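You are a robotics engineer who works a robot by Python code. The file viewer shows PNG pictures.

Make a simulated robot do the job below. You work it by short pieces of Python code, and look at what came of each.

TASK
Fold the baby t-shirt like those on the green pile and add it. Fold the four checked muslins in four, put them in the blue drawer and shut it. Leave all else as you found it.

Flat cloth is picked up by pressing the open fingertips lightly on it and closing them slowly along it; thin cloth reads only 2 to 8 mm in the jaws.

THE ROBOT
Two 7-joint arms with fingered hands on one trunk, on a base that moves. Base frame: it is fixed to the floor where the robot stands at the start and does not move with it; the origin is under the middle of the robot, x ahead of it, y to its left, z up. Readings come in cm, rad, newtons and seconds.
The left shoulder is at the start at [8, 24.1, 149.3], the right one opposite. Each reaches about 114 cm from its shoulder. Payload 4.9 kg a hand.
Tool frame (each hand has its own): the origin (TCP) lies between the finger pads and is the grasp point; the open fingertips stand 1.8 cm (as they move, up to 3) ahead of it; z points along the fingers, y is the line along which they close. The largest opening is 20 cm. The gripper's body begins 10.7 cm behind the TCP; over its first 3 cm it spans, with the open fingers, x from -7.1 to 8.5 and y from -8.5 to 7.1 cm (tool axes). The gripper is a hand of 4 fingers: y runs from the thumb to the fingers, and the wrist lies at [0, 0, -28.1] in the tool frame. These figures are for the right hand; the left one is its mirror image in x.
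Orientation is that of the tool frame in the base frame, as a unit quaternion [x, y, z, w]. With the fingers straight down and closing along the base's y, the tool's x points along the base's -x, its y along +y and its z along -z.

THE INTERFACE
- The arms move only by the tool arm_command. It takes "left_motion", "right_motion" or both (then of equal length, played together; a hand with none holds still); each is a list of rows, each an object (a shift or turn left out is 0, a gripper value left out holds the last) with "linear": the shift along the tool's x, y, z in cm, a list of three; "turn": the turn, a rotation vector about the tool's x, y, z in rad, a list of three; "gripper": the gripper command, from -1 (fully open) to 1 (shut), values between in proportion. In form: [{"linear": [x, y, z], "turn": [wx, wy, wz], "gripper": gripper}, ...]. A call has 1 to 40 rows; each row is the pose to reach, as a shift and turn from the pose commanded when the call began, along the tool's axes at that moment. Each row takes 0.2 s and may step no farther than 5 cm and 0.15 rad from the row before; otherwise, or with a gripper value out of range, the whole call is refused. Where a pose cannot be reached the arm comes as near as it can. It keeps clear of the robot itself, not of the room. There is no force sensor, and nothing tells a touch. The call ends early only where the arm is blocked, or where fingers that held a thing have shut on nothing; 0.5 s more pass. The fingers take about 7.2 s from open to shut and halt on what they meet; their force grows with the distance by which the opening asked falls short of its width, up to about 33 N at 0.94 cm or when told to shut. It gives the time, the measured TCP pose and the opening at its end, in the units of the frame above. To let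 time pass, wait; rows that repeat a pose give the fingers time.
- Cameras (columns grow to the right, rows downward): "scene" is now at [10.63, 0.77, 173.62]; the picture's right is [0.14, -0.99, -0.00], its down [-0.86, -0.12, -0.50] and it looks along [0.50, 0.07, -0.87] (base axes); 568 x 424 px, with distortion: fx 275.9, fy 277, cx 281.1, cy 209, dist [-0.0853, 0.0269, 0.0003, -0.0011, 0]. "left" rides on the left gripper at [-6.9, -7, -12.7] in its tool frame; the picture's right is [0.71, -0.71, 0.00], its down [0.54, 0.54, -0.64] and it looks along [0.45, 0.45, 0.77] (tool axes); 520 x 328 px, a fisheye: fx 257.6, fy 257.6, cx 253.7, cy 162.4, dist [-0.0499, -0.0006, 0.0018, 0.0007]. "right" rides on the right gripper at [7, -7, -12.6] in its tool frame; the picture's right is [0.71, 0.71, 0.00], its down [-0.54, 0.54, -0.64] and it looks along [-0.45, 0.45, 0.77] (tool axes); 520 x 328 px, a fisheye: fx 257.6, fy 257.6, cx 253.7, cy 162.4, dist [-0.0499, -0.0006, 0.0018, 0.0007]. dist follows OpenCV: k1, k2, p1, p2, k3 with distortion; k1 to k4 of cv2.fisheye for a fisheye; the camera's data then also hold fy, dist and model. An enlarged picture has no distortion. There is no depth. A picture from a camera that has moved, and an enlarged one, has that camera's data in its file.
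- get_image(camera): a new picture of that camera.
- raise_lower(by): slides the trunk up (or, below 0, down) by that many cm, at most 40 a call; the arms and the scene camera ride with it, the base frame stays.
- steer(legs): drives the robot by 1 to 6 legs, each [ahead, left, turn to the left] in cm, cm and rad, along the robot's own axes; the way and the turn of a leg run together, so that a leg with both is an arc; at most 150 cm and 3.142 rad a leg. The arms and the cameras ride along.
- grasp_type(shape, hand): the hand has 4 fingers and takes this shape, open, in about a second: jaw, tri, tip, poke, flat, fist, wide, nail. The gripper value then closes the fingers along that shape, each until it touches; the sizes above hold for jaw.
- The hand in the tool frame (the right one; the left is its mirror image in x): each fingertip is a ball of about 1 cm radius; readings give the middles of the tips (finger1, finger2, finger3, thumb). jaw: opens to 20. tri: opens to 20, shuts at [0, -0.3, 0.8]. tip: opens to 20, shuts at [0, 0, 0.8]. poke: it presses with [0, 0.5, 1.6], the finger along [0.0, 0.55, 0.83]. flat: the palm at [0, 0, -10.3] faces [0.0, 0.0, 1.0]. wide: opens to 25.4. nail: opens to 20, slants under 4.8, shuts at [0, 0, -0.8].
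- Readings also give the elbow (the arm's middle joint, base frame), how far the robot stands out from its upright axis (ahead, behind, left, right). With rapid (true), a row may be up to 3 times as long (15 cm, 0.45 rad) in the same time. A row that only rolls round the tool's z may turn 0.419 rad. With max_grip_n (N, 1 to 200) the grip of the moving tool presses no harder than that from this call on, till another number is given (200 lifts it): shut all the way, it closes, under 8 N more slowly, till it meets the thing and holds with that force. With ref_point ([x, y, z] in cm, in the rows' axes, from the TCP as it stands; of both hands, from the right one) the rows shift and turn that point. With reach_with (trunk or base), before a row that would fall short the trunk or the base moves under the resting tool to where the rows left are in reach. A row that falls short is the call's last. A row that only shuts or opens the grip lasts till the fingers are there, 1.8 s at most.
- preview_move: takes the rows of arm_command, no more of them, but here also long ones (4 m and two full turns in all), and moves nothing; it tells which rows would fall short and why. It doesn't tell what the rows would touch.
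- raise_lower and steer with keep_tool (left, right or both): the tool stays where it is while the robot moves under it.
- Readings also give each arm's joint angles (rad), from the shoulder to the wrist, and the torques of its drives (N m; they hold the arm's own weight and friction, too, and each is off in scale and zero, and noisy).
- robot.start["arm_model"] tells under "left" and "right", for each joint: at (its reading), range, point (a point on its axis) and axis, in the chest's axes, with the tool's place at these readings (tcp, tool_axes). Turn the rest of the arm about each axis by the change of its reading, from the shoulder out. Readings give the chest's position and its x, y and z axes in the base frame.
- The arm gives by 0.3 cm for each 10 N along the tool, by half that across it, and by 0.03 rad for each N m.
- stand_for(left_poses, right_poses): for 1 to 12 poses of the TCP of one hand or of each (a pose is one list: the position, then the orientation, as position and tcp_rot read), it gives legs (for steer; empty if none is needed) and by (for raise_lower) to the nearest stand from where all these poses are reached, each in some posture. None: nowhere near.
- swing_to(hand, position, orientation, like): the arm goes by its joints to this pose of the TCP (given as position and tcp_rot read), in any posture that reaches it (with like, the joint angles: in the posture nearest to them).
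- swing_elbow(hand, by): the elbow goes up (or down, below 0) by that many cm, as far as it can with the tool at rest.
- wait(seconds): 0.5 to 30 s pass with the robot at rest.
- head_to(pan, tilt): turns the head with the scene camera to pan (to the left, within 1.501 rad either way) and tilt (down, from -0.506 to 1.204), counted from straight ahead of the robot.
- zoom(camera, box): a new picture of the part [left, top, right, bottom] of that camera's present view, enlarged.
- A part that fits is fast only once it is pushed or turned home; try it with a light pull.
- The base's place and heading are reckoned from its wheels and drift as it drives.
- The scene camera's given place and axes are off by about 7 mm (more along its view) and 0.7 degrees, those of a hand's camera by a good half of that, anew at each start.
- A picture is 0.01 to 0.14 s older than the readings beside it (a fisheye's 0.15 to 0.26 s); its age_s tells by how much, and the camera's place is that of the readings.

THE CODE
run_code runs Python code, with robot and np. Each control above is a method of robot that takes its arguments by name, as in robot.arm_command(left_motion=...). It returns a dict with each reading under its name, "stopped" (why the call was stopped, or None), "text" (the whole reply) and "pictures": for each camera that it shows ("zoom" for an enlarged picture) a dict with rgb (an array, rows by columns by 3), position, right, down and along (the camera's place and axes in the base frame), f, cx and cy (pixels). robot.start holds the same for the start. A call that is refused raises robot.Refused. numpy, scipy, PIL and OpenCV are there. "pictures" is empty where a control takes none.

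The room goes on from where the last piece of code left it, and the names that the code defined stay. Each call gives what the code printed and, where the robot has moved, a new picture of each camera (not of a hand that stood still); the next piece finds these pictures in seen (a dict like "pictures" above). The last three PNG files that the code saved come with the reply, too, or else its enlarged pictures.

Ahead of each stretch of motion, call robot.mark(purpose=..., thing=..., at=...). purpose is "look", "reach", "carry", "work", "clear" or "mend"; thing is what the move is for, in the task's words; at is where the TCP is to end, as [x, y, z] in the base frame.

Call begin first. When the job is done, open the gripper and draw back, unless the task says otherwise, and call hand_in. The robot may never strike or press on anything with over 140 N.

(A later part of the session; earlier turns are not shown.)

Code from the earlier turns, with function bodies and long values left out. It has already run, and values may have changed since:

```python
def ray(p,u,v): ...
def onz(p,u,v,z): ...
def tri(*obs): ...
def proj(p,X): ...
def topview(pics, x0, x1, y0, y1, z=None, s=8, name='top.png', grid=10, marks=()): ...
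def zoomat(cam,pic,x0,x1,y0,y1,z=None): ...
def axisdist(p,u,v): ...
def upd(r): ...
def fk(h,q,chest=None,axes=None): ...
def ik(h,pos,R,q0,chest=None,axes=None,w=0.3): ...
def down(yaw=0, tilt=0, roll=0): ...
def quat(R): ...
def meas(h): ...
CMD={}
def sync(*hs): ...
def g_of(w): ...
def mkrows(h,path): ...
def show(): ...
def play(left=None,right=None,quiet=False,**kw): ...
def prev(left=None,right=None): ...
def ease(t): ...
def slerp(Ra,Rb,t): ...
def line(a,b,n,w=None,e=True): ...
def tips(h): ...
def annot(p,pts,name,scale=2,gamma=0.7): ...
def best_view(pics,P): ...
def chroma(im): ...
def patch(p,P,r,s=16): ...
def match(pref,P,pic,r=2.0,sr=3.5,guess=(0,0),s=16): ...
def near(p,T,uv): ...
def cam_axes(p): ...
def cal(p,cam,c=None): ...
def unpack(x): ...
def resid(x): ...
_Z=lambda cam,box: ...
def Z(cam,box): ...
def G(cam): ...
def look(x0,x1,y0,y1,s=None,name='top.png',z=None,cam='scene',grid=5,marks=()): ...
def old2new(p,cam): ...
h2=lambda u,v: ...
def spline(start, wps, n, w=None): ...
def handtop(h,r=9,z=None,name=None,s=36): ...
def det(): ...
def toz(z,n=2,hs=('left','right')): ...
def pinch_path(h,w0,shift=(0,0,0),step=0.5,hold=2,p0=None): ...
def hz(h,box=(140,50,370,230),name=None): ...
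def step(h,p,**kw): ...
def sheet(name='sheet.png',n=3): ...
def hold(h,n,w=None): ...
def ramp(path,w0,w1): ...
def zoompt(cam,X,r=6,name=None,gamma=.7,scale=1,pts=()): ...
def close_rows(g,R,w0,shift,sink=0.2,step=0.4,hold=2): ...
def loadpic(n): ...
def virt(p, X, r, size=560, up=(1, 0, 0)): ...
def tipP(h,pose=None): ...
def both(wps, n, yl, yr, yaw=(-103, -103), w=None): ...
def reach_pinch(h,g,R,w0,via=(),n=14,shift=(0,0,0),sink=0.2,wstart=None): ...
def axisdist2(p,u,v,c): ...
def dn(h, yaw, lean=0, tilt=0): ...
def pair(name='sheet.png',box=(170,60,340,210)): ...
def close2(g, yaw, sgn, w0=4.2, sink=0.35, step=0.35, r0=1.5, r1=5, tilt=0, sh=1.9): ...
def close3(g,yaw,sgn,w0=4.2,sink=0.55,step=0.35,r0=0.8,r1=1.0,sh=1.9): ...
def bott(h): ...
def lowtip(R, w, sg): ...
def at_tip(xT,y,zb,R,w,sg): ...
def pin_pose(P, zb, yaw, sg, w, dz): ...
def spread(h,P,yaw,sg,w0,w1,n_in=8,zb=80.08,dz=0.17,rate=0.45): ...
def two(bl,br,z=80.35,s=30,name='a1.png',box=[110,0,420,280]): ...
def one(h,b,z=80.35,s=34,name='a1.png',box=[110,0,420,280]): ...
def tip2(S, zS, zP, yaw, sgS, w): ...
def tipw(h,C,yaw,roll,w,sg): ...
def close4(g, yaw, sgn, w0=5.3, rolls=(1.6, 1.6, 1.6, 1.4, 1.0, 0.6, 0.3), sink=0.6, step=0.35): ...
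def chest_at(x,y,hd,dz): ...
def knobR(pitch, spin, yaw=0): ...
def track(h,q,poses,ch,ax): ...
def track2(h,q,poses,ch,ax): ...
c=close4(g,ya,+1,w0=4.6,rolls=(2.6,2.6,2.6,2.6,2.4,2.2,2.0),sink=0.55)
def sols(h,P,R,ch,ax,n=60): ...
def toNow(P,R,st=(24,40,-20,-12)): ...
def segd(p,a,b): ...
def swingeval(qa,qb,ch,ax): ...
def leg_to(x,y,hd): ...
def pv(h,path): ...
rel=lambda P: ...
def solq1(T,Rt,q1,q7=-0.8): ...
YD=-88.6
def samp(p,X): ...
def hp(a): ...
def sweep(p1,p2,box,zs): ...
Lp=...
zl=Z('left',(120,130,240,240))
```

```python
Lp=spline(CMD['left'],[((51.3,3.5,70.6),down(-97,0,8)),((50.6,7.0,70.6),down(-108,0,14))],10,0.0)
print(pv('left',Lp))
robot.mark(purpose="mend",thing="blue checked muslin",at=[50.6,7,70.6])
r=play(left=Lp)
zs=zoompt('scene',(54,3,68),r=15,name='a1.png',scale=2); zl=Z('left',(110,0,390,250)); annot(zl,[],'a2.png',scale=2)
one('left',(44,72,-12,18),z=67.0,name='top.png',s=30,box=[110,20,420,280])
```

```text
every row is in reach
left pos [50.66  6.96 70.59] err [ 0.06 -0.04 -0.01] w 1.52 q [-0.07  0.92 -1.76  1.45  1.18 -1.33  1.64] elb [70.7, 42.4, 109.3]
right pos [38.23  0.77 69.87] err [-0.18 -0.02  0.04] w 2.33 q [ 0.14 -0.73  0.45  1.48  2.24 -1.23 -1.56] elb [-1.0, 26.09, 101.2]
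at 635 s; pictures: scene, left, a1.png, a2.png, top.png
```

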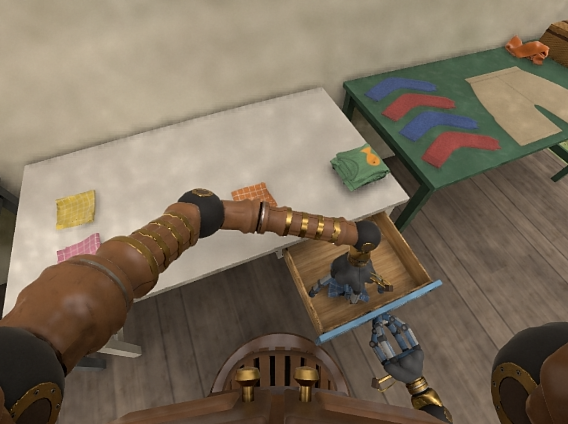

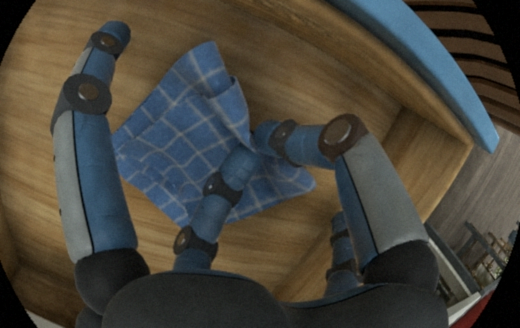

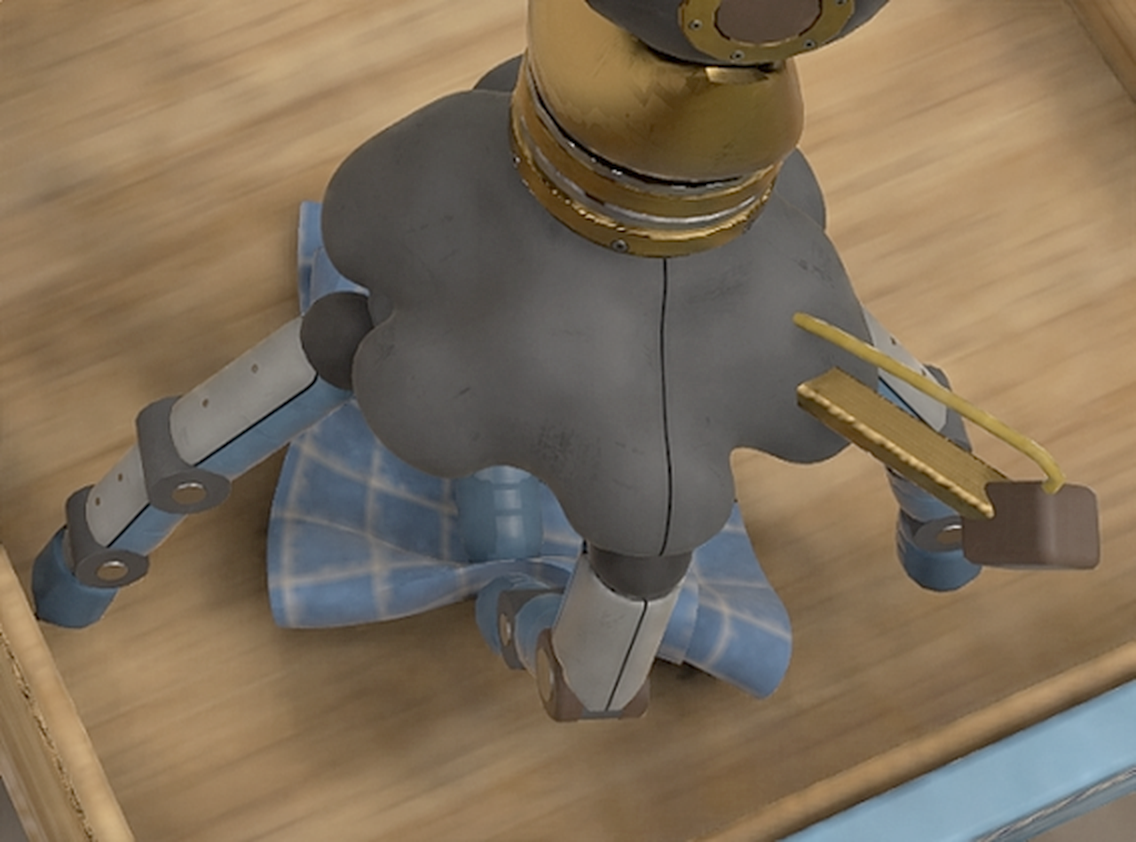

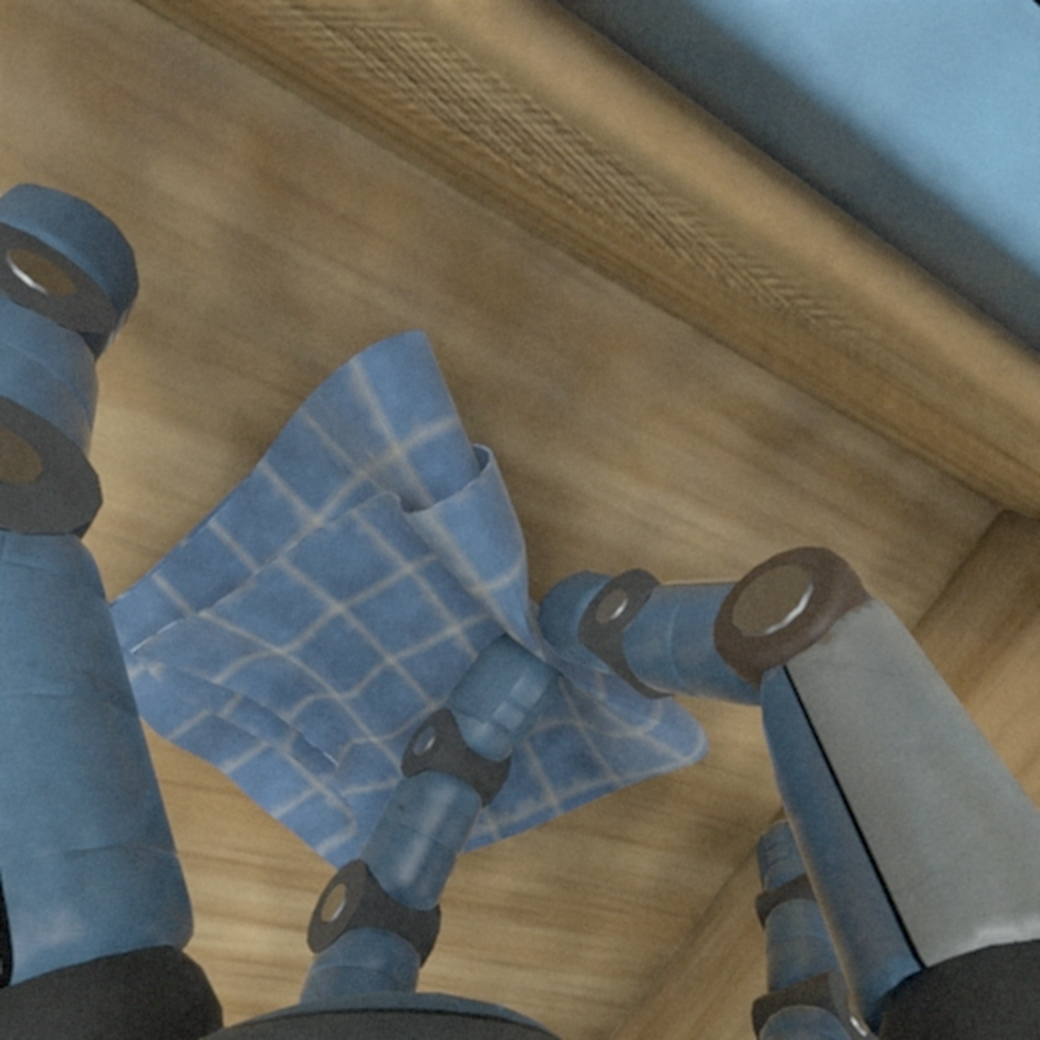

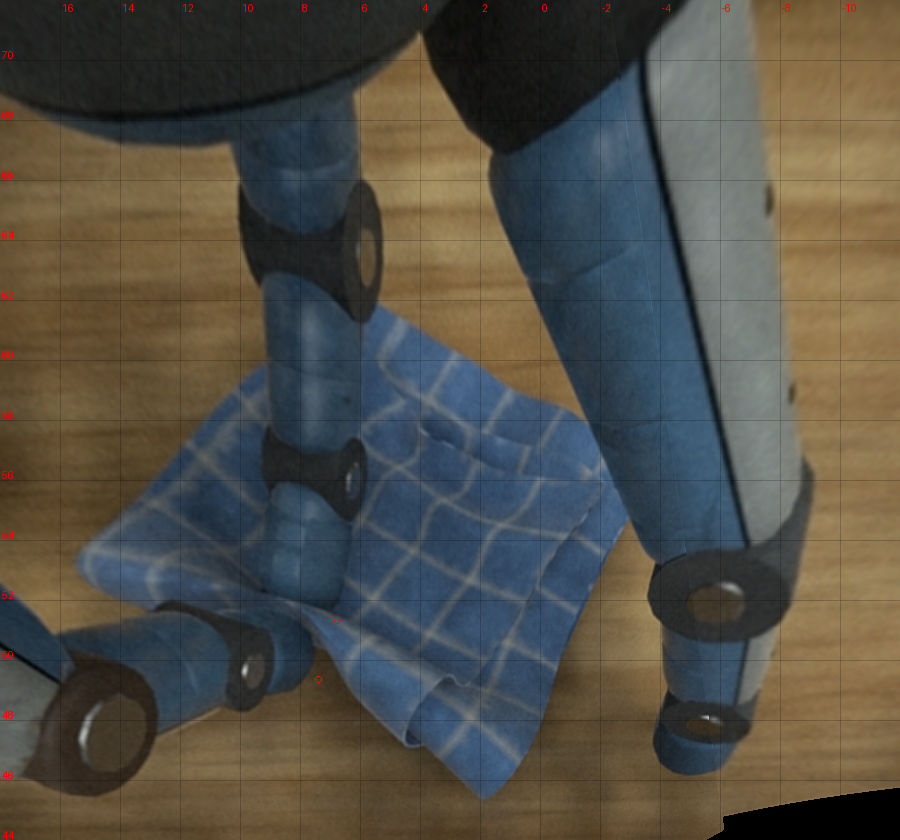

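```python
def toolplane(p,u,v,h,xo):
    P,R=meas(h); o,d=ray(p,u,v); o=R.T@(o-P); d=R.T@d; return o+d*(xo-o[0])/d[0]
print('knuckle',toolplane(zl,*h2(772,600),'left',-1.1).round(2),'edge',toolplane(zl,*h2(865,600),'left',-1.1).round(2),'mid',toolplane(zl,*h2(612,603),'left',-1.0).round(2))
print('f2 knuckle',toolplane(zl,*h2(335,900),'left',-1.1).round(2),'mid',toolplane(zl,*h2(427,742),'left',-1.0).round(2))
print('scene',toolplane(zs,*h2(546,672),'left',1.1).round(2))
```

```text
knuckle [-1.1  -5.76 -4.72] edge [-1.1  -6.77 -5.83] mid [-1.   -2.96 -1.66]
f2 knuckle [-1.1   5.16 -4.72] mid [-1.    2.82 -1.46]
scene [ 1.1  -5.46 -4.29]
at 635 s; pictures: none, as the robot has not moved
```

```python
Lp=spline(CMD['left'],[((49.9,4.0,70.0),down(-96,0,11)),((50.0,1.2,68.7),down(YD,0,7))],10,0.0)
e=Lp[-1]
Lp+=[(e[0]+[0.15,0,0.0],down(YD,0,6),1.3),(e[0]+[0.5,0,0.1],down(YD,0,5),1.9),(e[0]+[0.9,0,0.3],down(YD,0,4),2.5),(e[0]+[1.3,0,0.8],down(YD,0,3),3.1),(e[0]+[1.8,0,1.7],down(YD,0,1),3.6),(e[0]+[2.3,0,2.8],down(YD,0,0),3.6)]
print(pv('left',Lp))
robot.mark(purpose="carry",thing="blue checked muslin",at=[50,1.2,68.7])
r=play(left=Lp[:10],quiet=True)
robot.mark(purpose="clear",thing="blue checked muslin",at=[52.3,1.2,71.5])
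r=play(left=Lp[10:])
zs=zoompt('scene',(55,2,68),r=15,name='a1.png',scale=2); zl=Z('left',(110,0,390,250)); annot(zl,[],'a2.png',scale=2)
one('left',(44,72,-12,18),z=67.0,name='top.png',s=30,box=[110,20,420,280])
```

```text
every row is in reach
left pos [52.37  1.19 71.49] err [ 0.07 -0.01 -0.01] w 3.59 q [-0.2   0.95 -1.72  1.42  0.97 -1.36  2.11] elb [68.9, 37.9, 110.5]
right pos [38.23  0.77 69.87] err [-0.18 -0.02  0.04] w 2.33 q [ 0.14 -0.73  0.45  1.48  2.24 -1.23 -1.56] elb [-1.0, 26.1, 101.3]
at 639 s; pictures: scene, left, a1.png, a2.png, top.png
```

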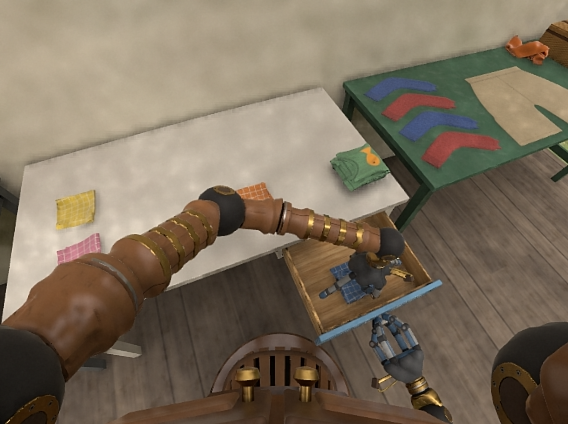

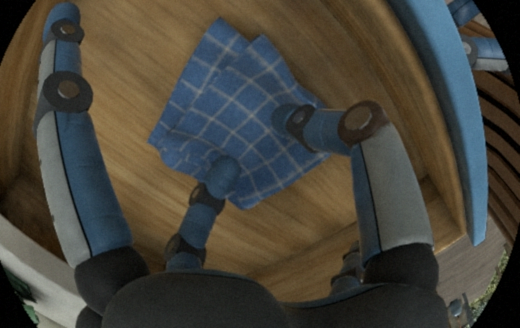

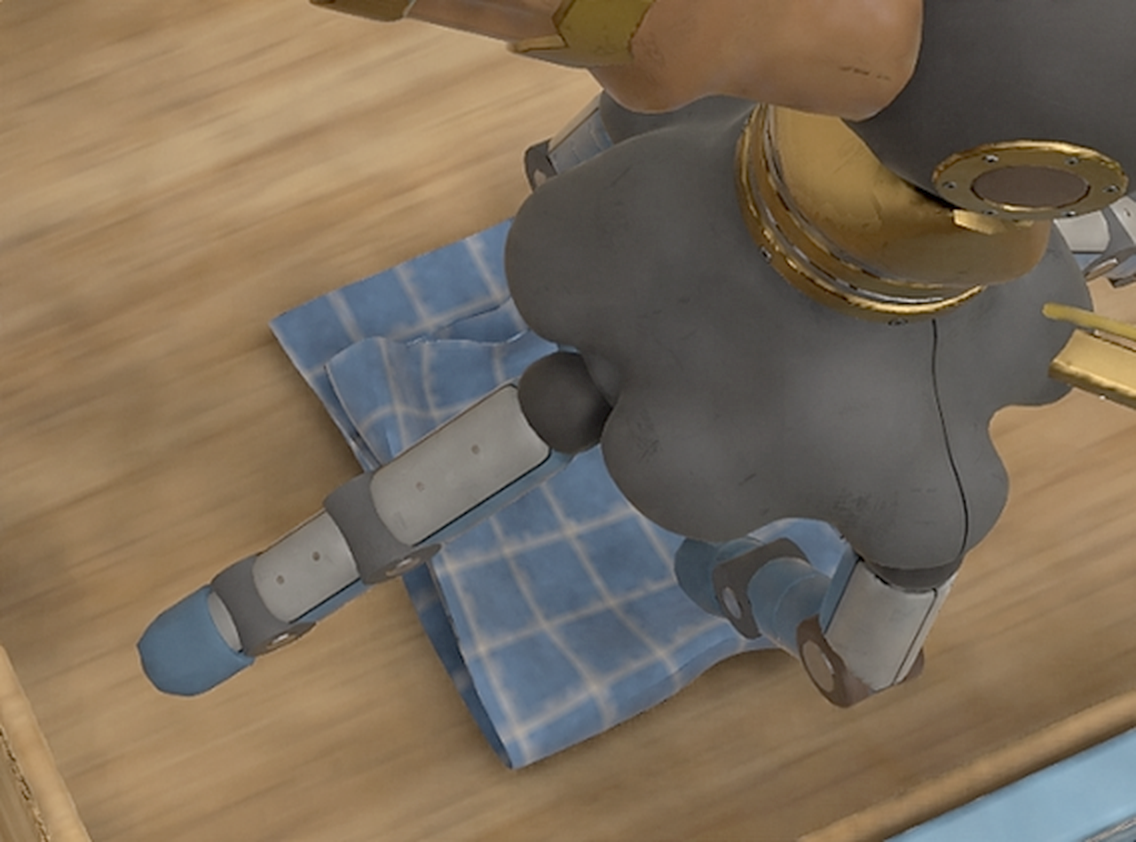

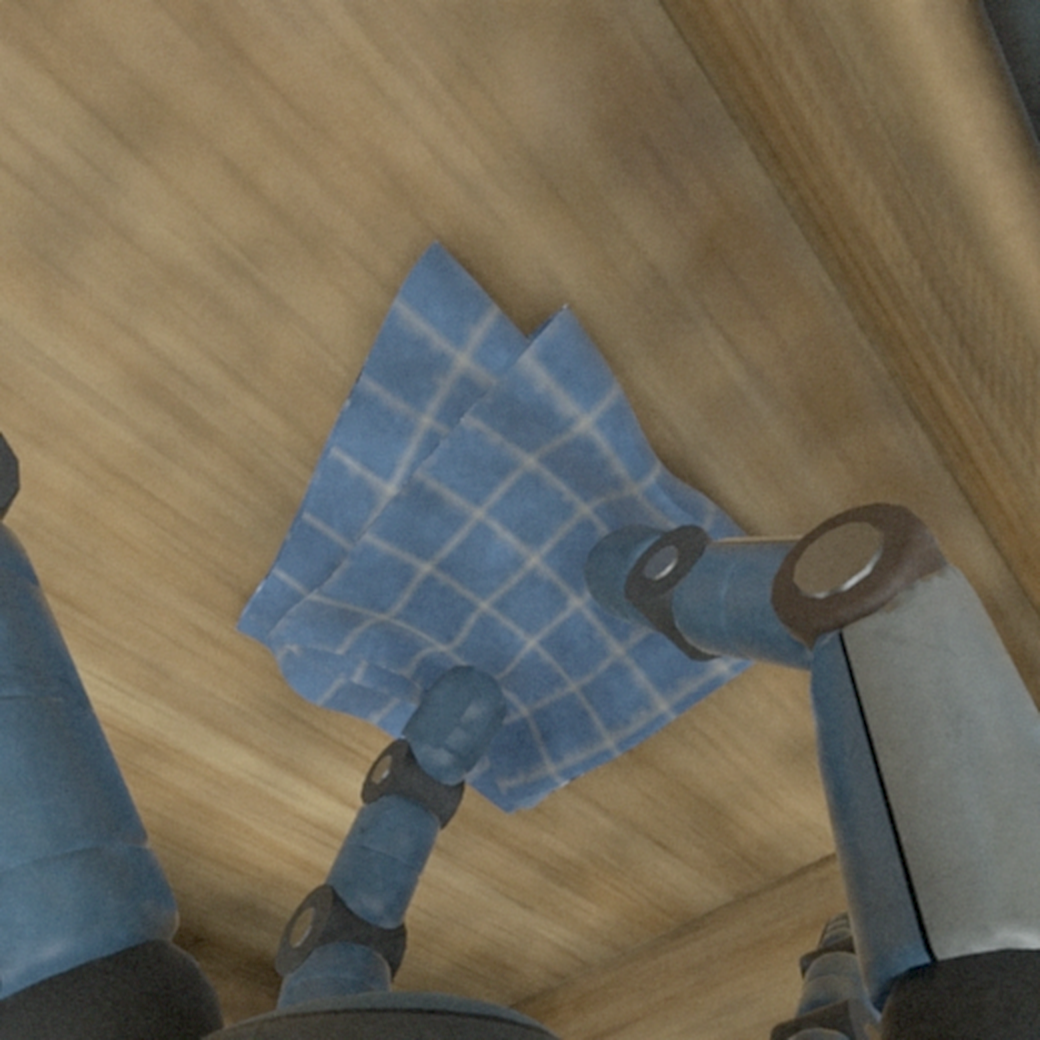

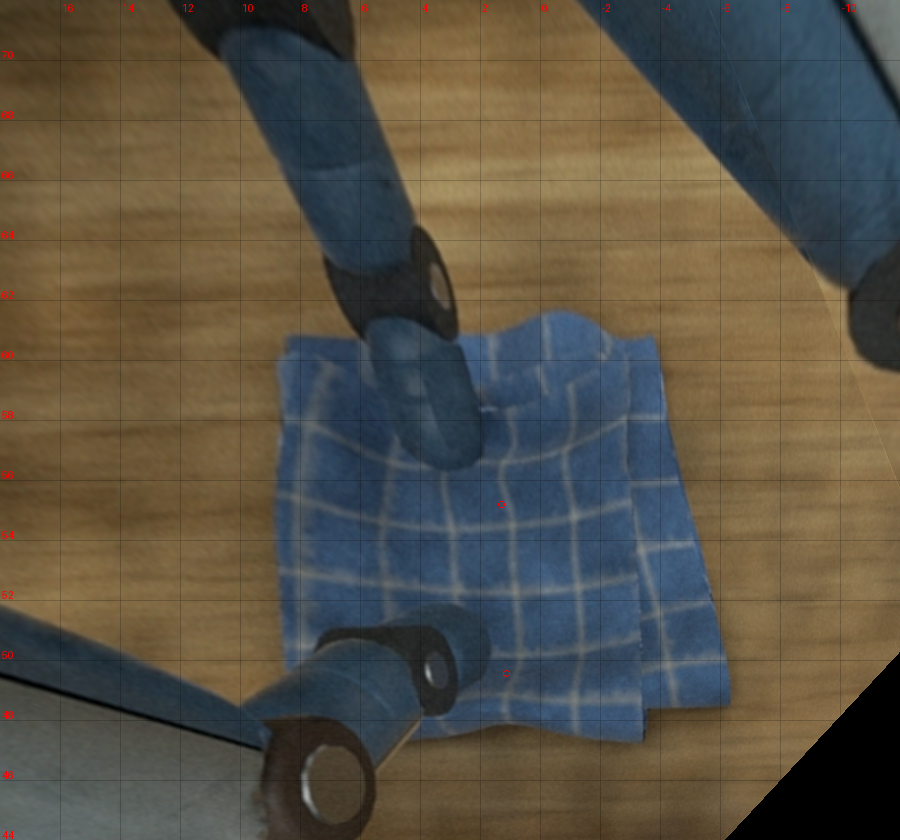

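```python
zs=zoompt('scene',(58.5,4,67.2),r=6,name='a1.png',scale=2); zl=Z('left',(140,115,260,225)); annot(zl,[],'a2.png',scale=2)
```

```text
at 639 s; pictures: a1.png, a2.png
```

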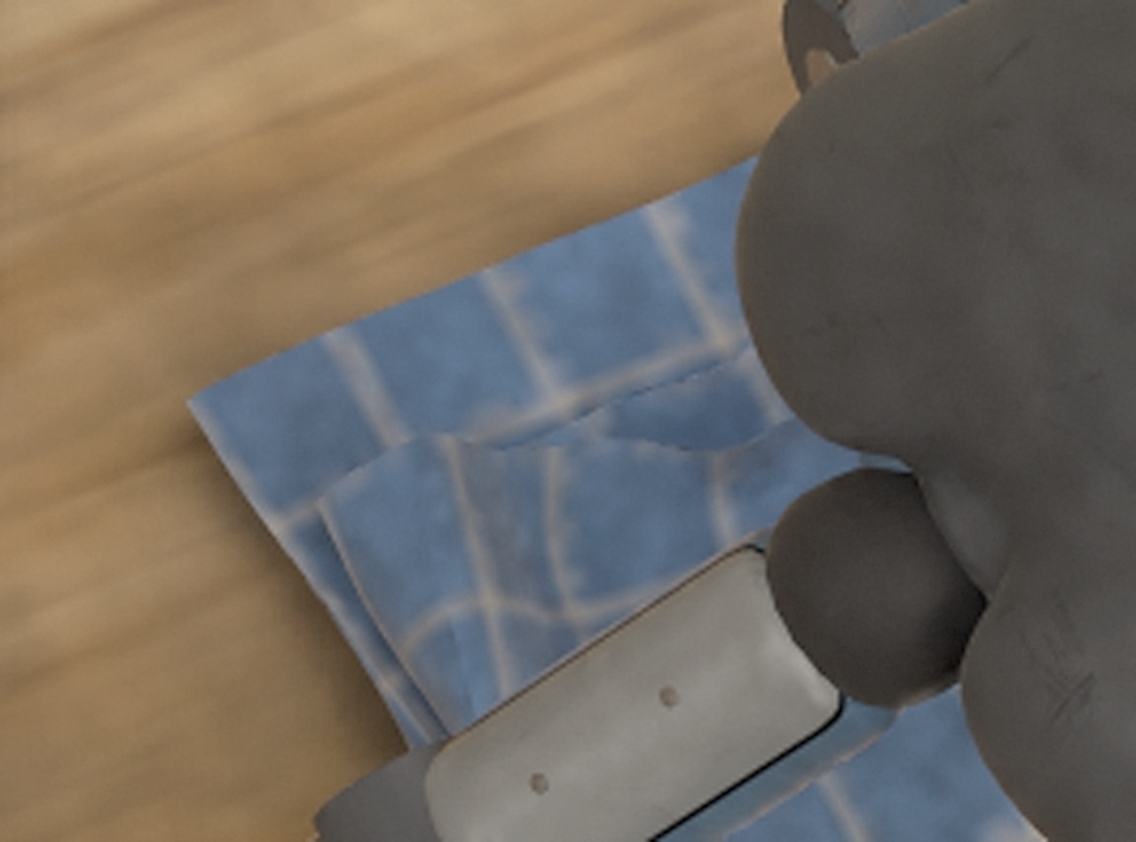

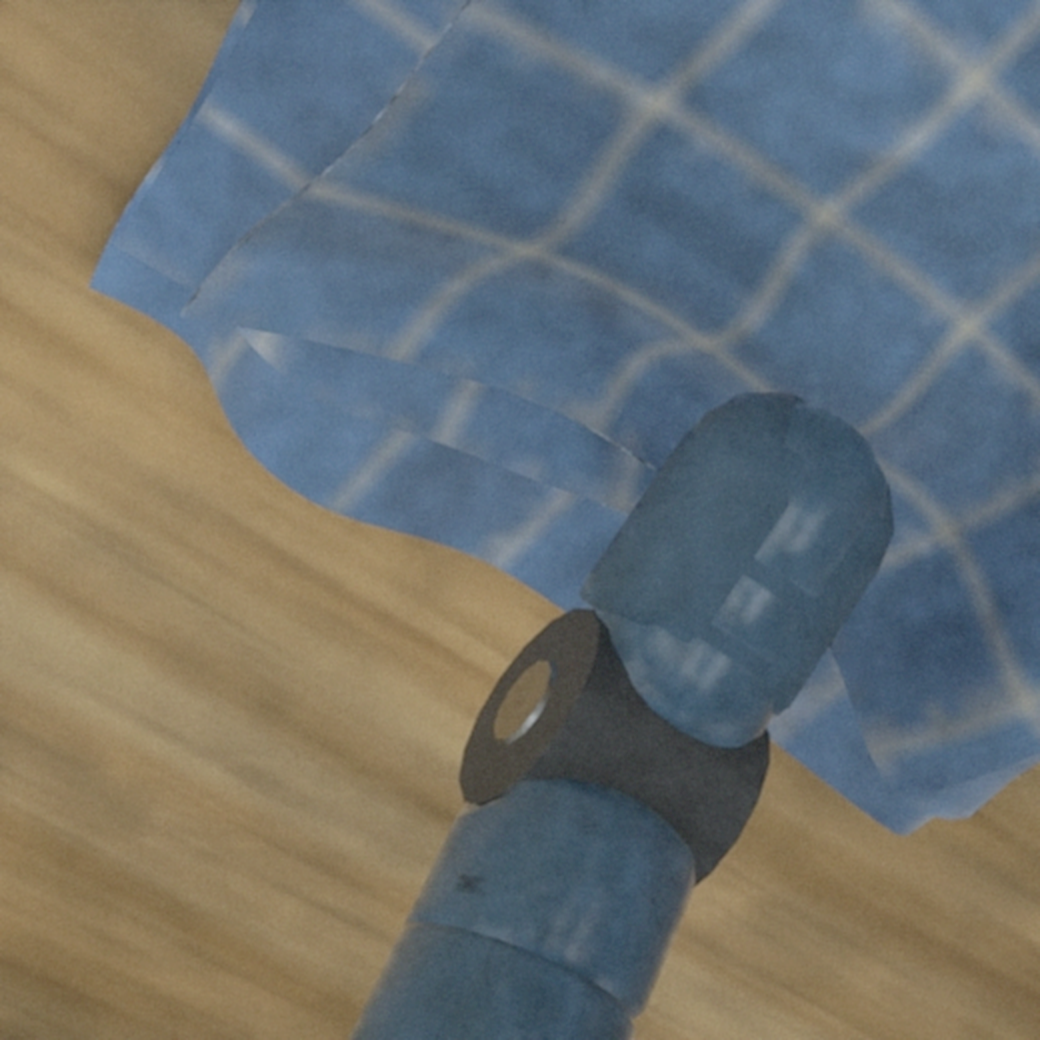

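```python
print([round(np.degrees(np.arcsin(p[1][2,1])),2) for p in c])
yo=-178; go=np.array([89.2,31.15,81.72])
Lp=spline(CMD['left'],[((54,1.6,80),down(YD)),((62,9,89),down(-110)),((80,25,90),down(-160)),((go[0],go[1],85),down(yo,0,-2.7))],26,4.6)
print(pv('left',Lp))
robot.mark(purpose="reach",thing="orange checked muslin",at=[float(v) for v in go])
r=play(left=Lp)
one('left',(78,100,16,40),z=80.35,name='a1.png',s=38)
look(40,72,-20,22,z=67.0,name='top.png')
```

```text
[np.float64(2.6), np.float64(2.6), np.float64(2.6), np.float64(2.6), np.float64(2.4), np.float64(2.2), np.float64(2.0), np.float64(2.0), np.float64(2.0), np.float64(2.0), np.float64(2.0)]
every row is in reach
left pos [89.19 31.15 84.96] err [-0.01 -0.   -0.04] w 4.55 q [ 0.7   1.36 -1.93  1.77  1.28 -1.22 -0.02] elb [82.5, 71.4, 126.4]
right pos [38.24  0.78 69.88] err [-0.17 -0.01  0.05] w 2.33 q [ 0.14 -0.73  0.45  1.48  2.24 -1.23 -1.56] elb [-0.9, 26.1, 101.2]
scale 26
at 645 s; pictures: scene, left, a1.png, top.png
```

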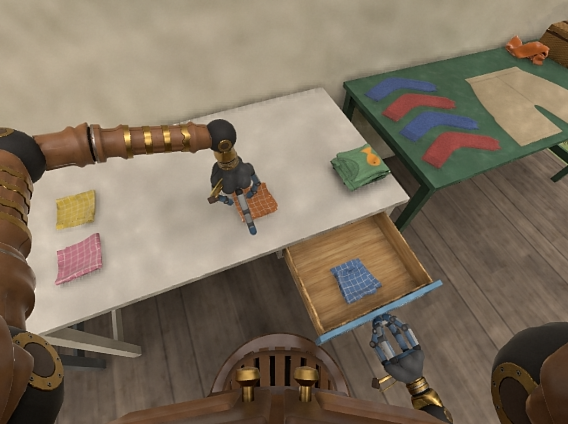

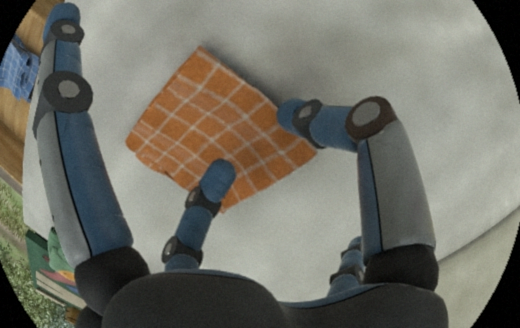

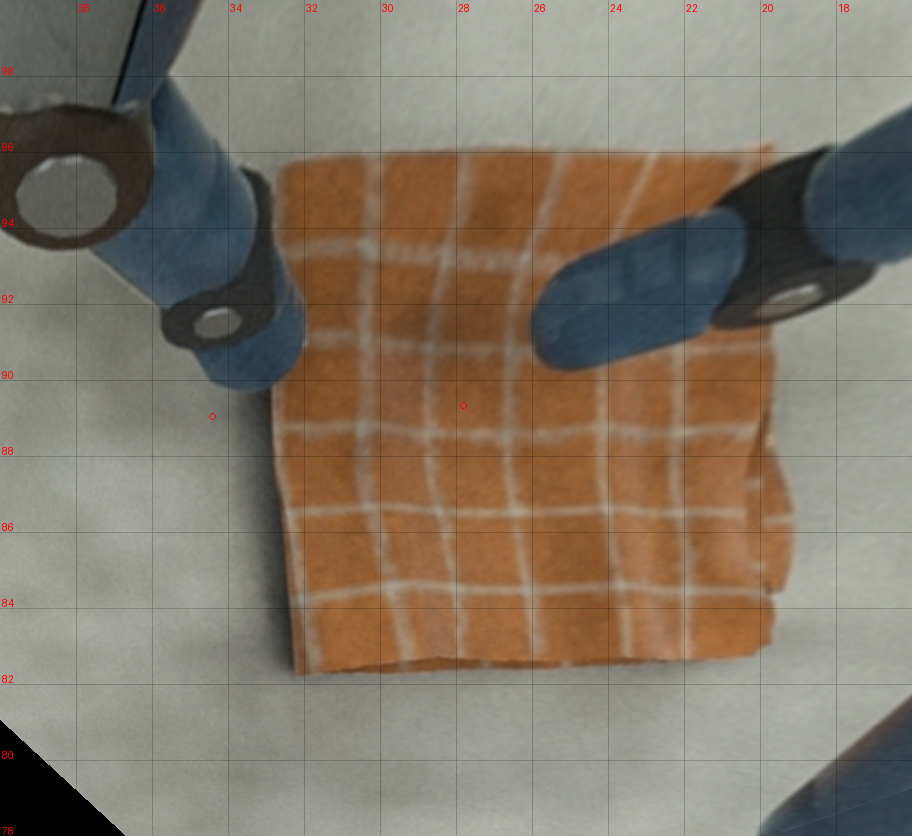

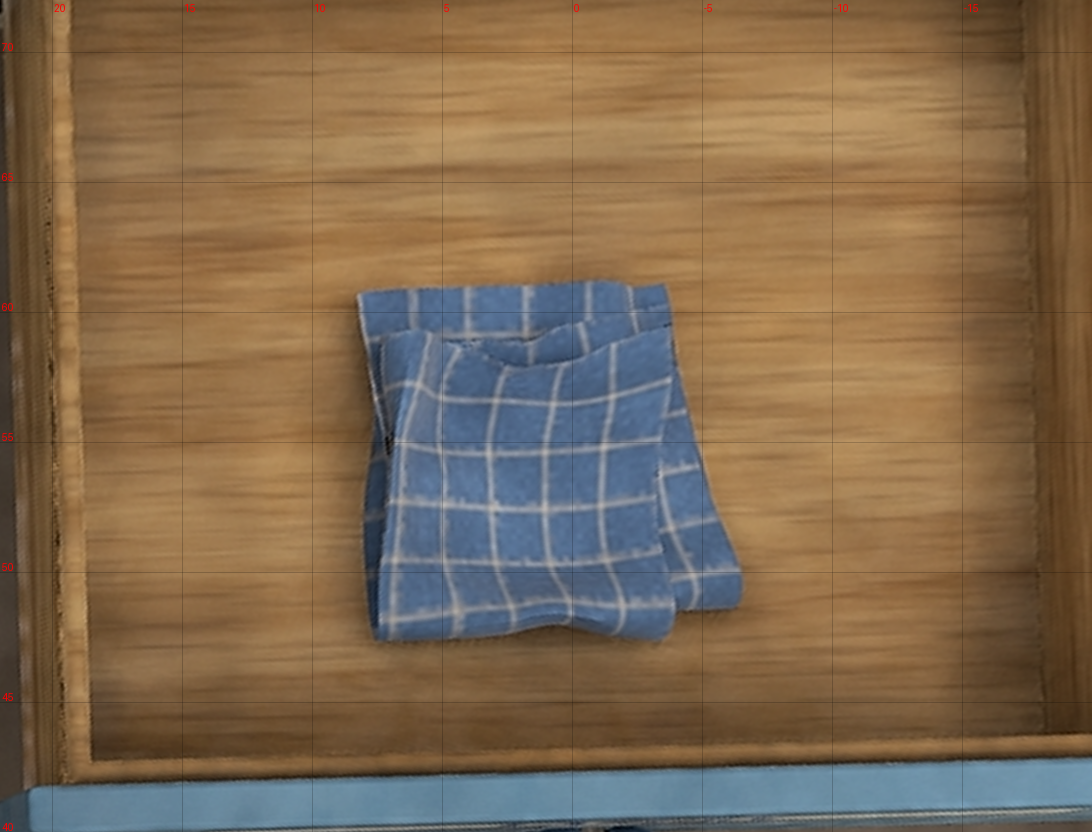

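```python
go=np.array([89.2,30.85,81.72])
c=close4(go,yo,1,4.6,rolls=(2.6,2.6,2.6,2.6,2.4,2.2,2.0),sink=0.55)
ims=[]
step('left',line(CMD['left'],(go,down(yo,0,-2.6)),5,4.6),max_grip_n=11); bott('left')
step('left',c[:4]); bott('left'); sheet(n=2)
```

```text
z 82.03 w 4.62 [0.   3.31 0.83] [-0.03 -3.21  0.81] [-14.65   0.    -1.28]
left z 82.03 w 4.62 bottoms [82.26 80.33 82.18 80.1 ]
z 81.43 w 3.77 [0.   1.52 0.15] [-0.07 -1.91  0.19] [-12.52   0.08   0.26]
left z 81.43 w 3.77 bottoms [80.13 80.33 80.48 80.17]
at 647 s; pictures: scene, left, sheet.png
```

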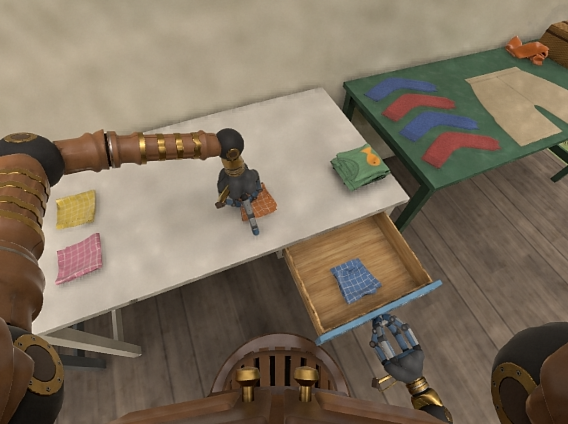

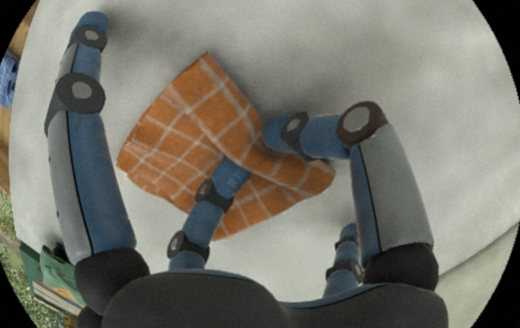

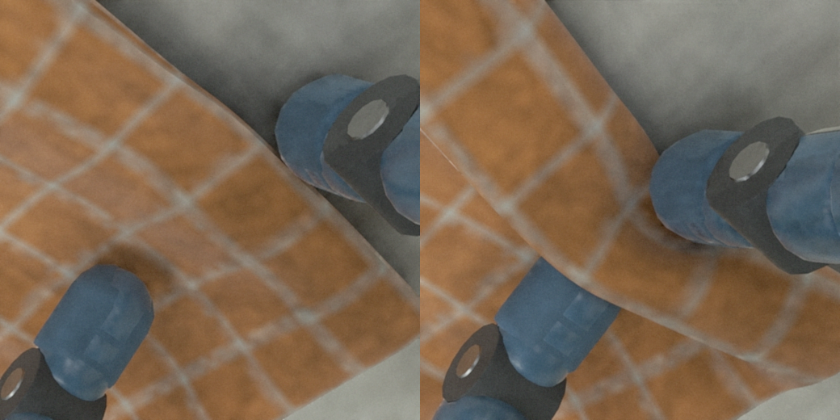

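```python
ims=[]
step('left',c[4:],max_grip_n=11)
robot.mark(purpose="carry",thing="orange checked muslin",at=[89.2,26.4,88.2])
p0,R0=CMD['left']
step('left',[(p0+d,R0,0.0) for d in ([0,-0.1,0.8],[0,-0.4,2.0],[0,-0.9,3.6],[0,-1.6,5.4],[0,-2.4,7.0])]); sheet(n=2)
```

```text
z 81.42 w 2.55 [0.04 0.92 0.01] [-0.03 -1.31  0.19] [-11.8    0.08   0.51]
z 88.19 w 1.81 [0.07 0.82 0.18] [ 0.   -1.23  0.42] [-11.57  -0.04   0.56]
at 652 s; pictures: scene, left, sheet.png
```

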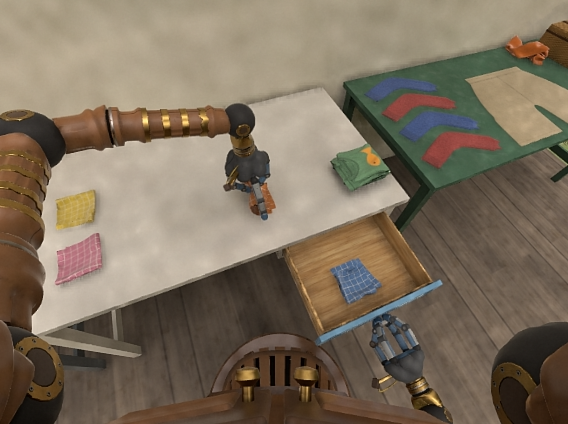

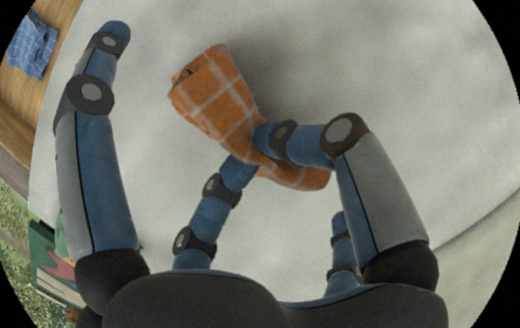

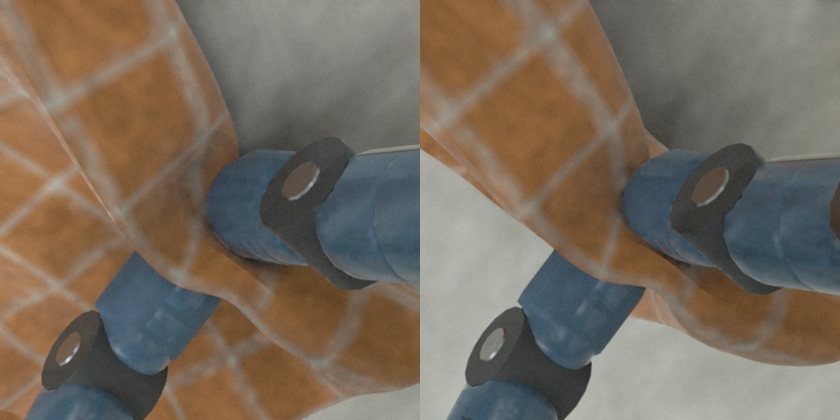

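```python
Lp=spline(CMD['left'],[((87.5,25,96.5),down(-170)),((74,16,98),down(-125)),((64.5,5,92),down(-94,0,-6)),((66.5,1.2,83),down(YD,0,-28))],28,0.0)
print(pv('left',Lp))
robot.mark(purpose="carry",thing="orange checked muslin",at=[66.5,1.2,83])
r=play(left=Lp)
zs=zoompt('scene',(64,1,73),r=16,name='a1.png',scale=1); zl=Z('left',(150,0,370,220)); annot(zl,[],'a2.png',scale=2)
```

```text
every row is in reach
left pos [66.53  1.22 83.  ] err [0.03 0.02 0.  ] w 1.44 q [-0.22  1.28 -1.92  1.56  0.89 -1.55  2.32] elb [73.9, 34.0, 122.8]
right pos [38.25  0.78 69.87] err [-0.16 -0.01  0.04] w 2.33 q [ 0.14 -0.73  0.45  1.49  2.24 -1.23 -1.56] elb [-1.0, 26.2, 101.2]
at 659 s; pictures: scene, left, a1.png, a2.png
```

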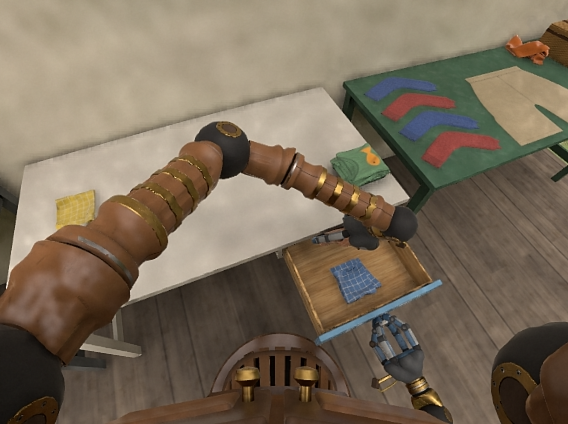

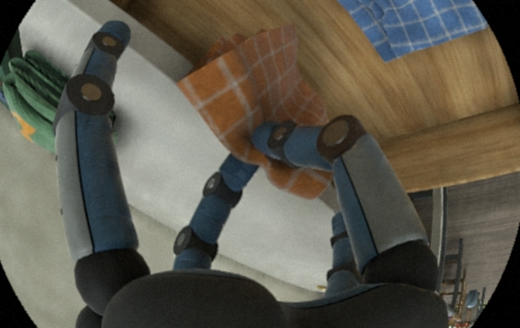

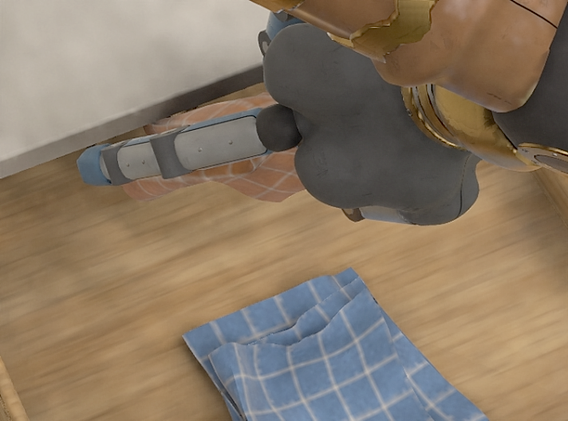

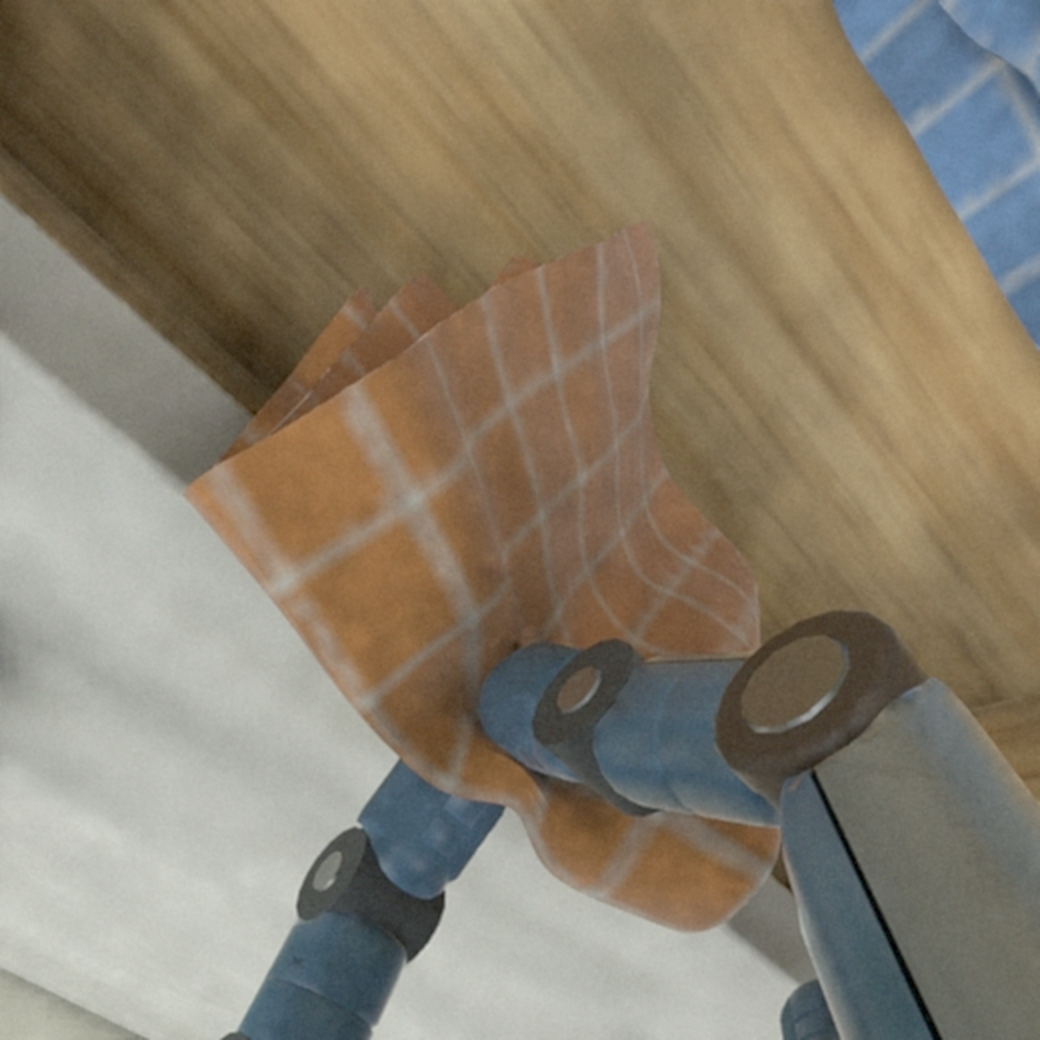

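```python
print(tri((zs,277,202),(zl,*h2(650,222))))
print(tri((zs,135,198),(zl,*h2(760,600))))
T=tips('left'); print(T[[1,3]])
for X in ([67,-4,71],[66,8,72]): print(proj(zs,X))
```

```text
(array([66.01, -0.7 , 68.5 ]), [0.07, 0.07])
(array([68.16,  8.53, 71.66]), [0.08, 0.08])
[[67.51  1.3  83.14]
 [65.65  1.14 81.97]]
[[325.44 155.69]]
[[159.13 225.16]]
at 659 s; pictures: none, as the robot has not moved
```

```python
Lp=spline(CMD['left'],[((65.8,1.0,80.0),down(YD,0,-32)),((60.5,0.8,78.7),down(YD,0,-24)),((56.6,0.7,76.9),down(YD,0,-14)),((53.6,0.7,74.2),down(YD,0,-5)),((51.8,0.7,71.5),down(YD,0,2)),((51.2,0.7,69.8),down(YD,0,5))],22,0.0)
print(pv('left',Lp))
robot.mark(purpose="carry",thing="orange checked muslin",at=[51.2,0.7,69.8])
r=play(left=Lp)
zs=zoompt('scene',(55,2,68),r=15,name='a1.png',scale=2); zl=Z('left',(110,0,390,250)); annot(zl,[],'a2.png',scale=2)
one('left',(44,72,-12,18),z=67.5,name='top.png',s=30,box=[110,20,420,280])
```

```text
every row is in reach
left pos [51.3   0.73 69.75] err [ 0.1   0.03 -0.05] w 1.44 q [-0.23  1.   -1.79  1.35  1.11 -1.22  2.08] elb [69.3, 36.7, 112.2]
right pos [38.25  0.78 69.87] err [-0.16 -0.01  0.04] w 2.33 q [ 0.14 -0.73  0.45  1.48  2.24 -1.23 -1.56] elb [-0.9, 26.1, 101.3]
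at 664 s; pictures: scene, left, a1.png, a2.png, top.png
```

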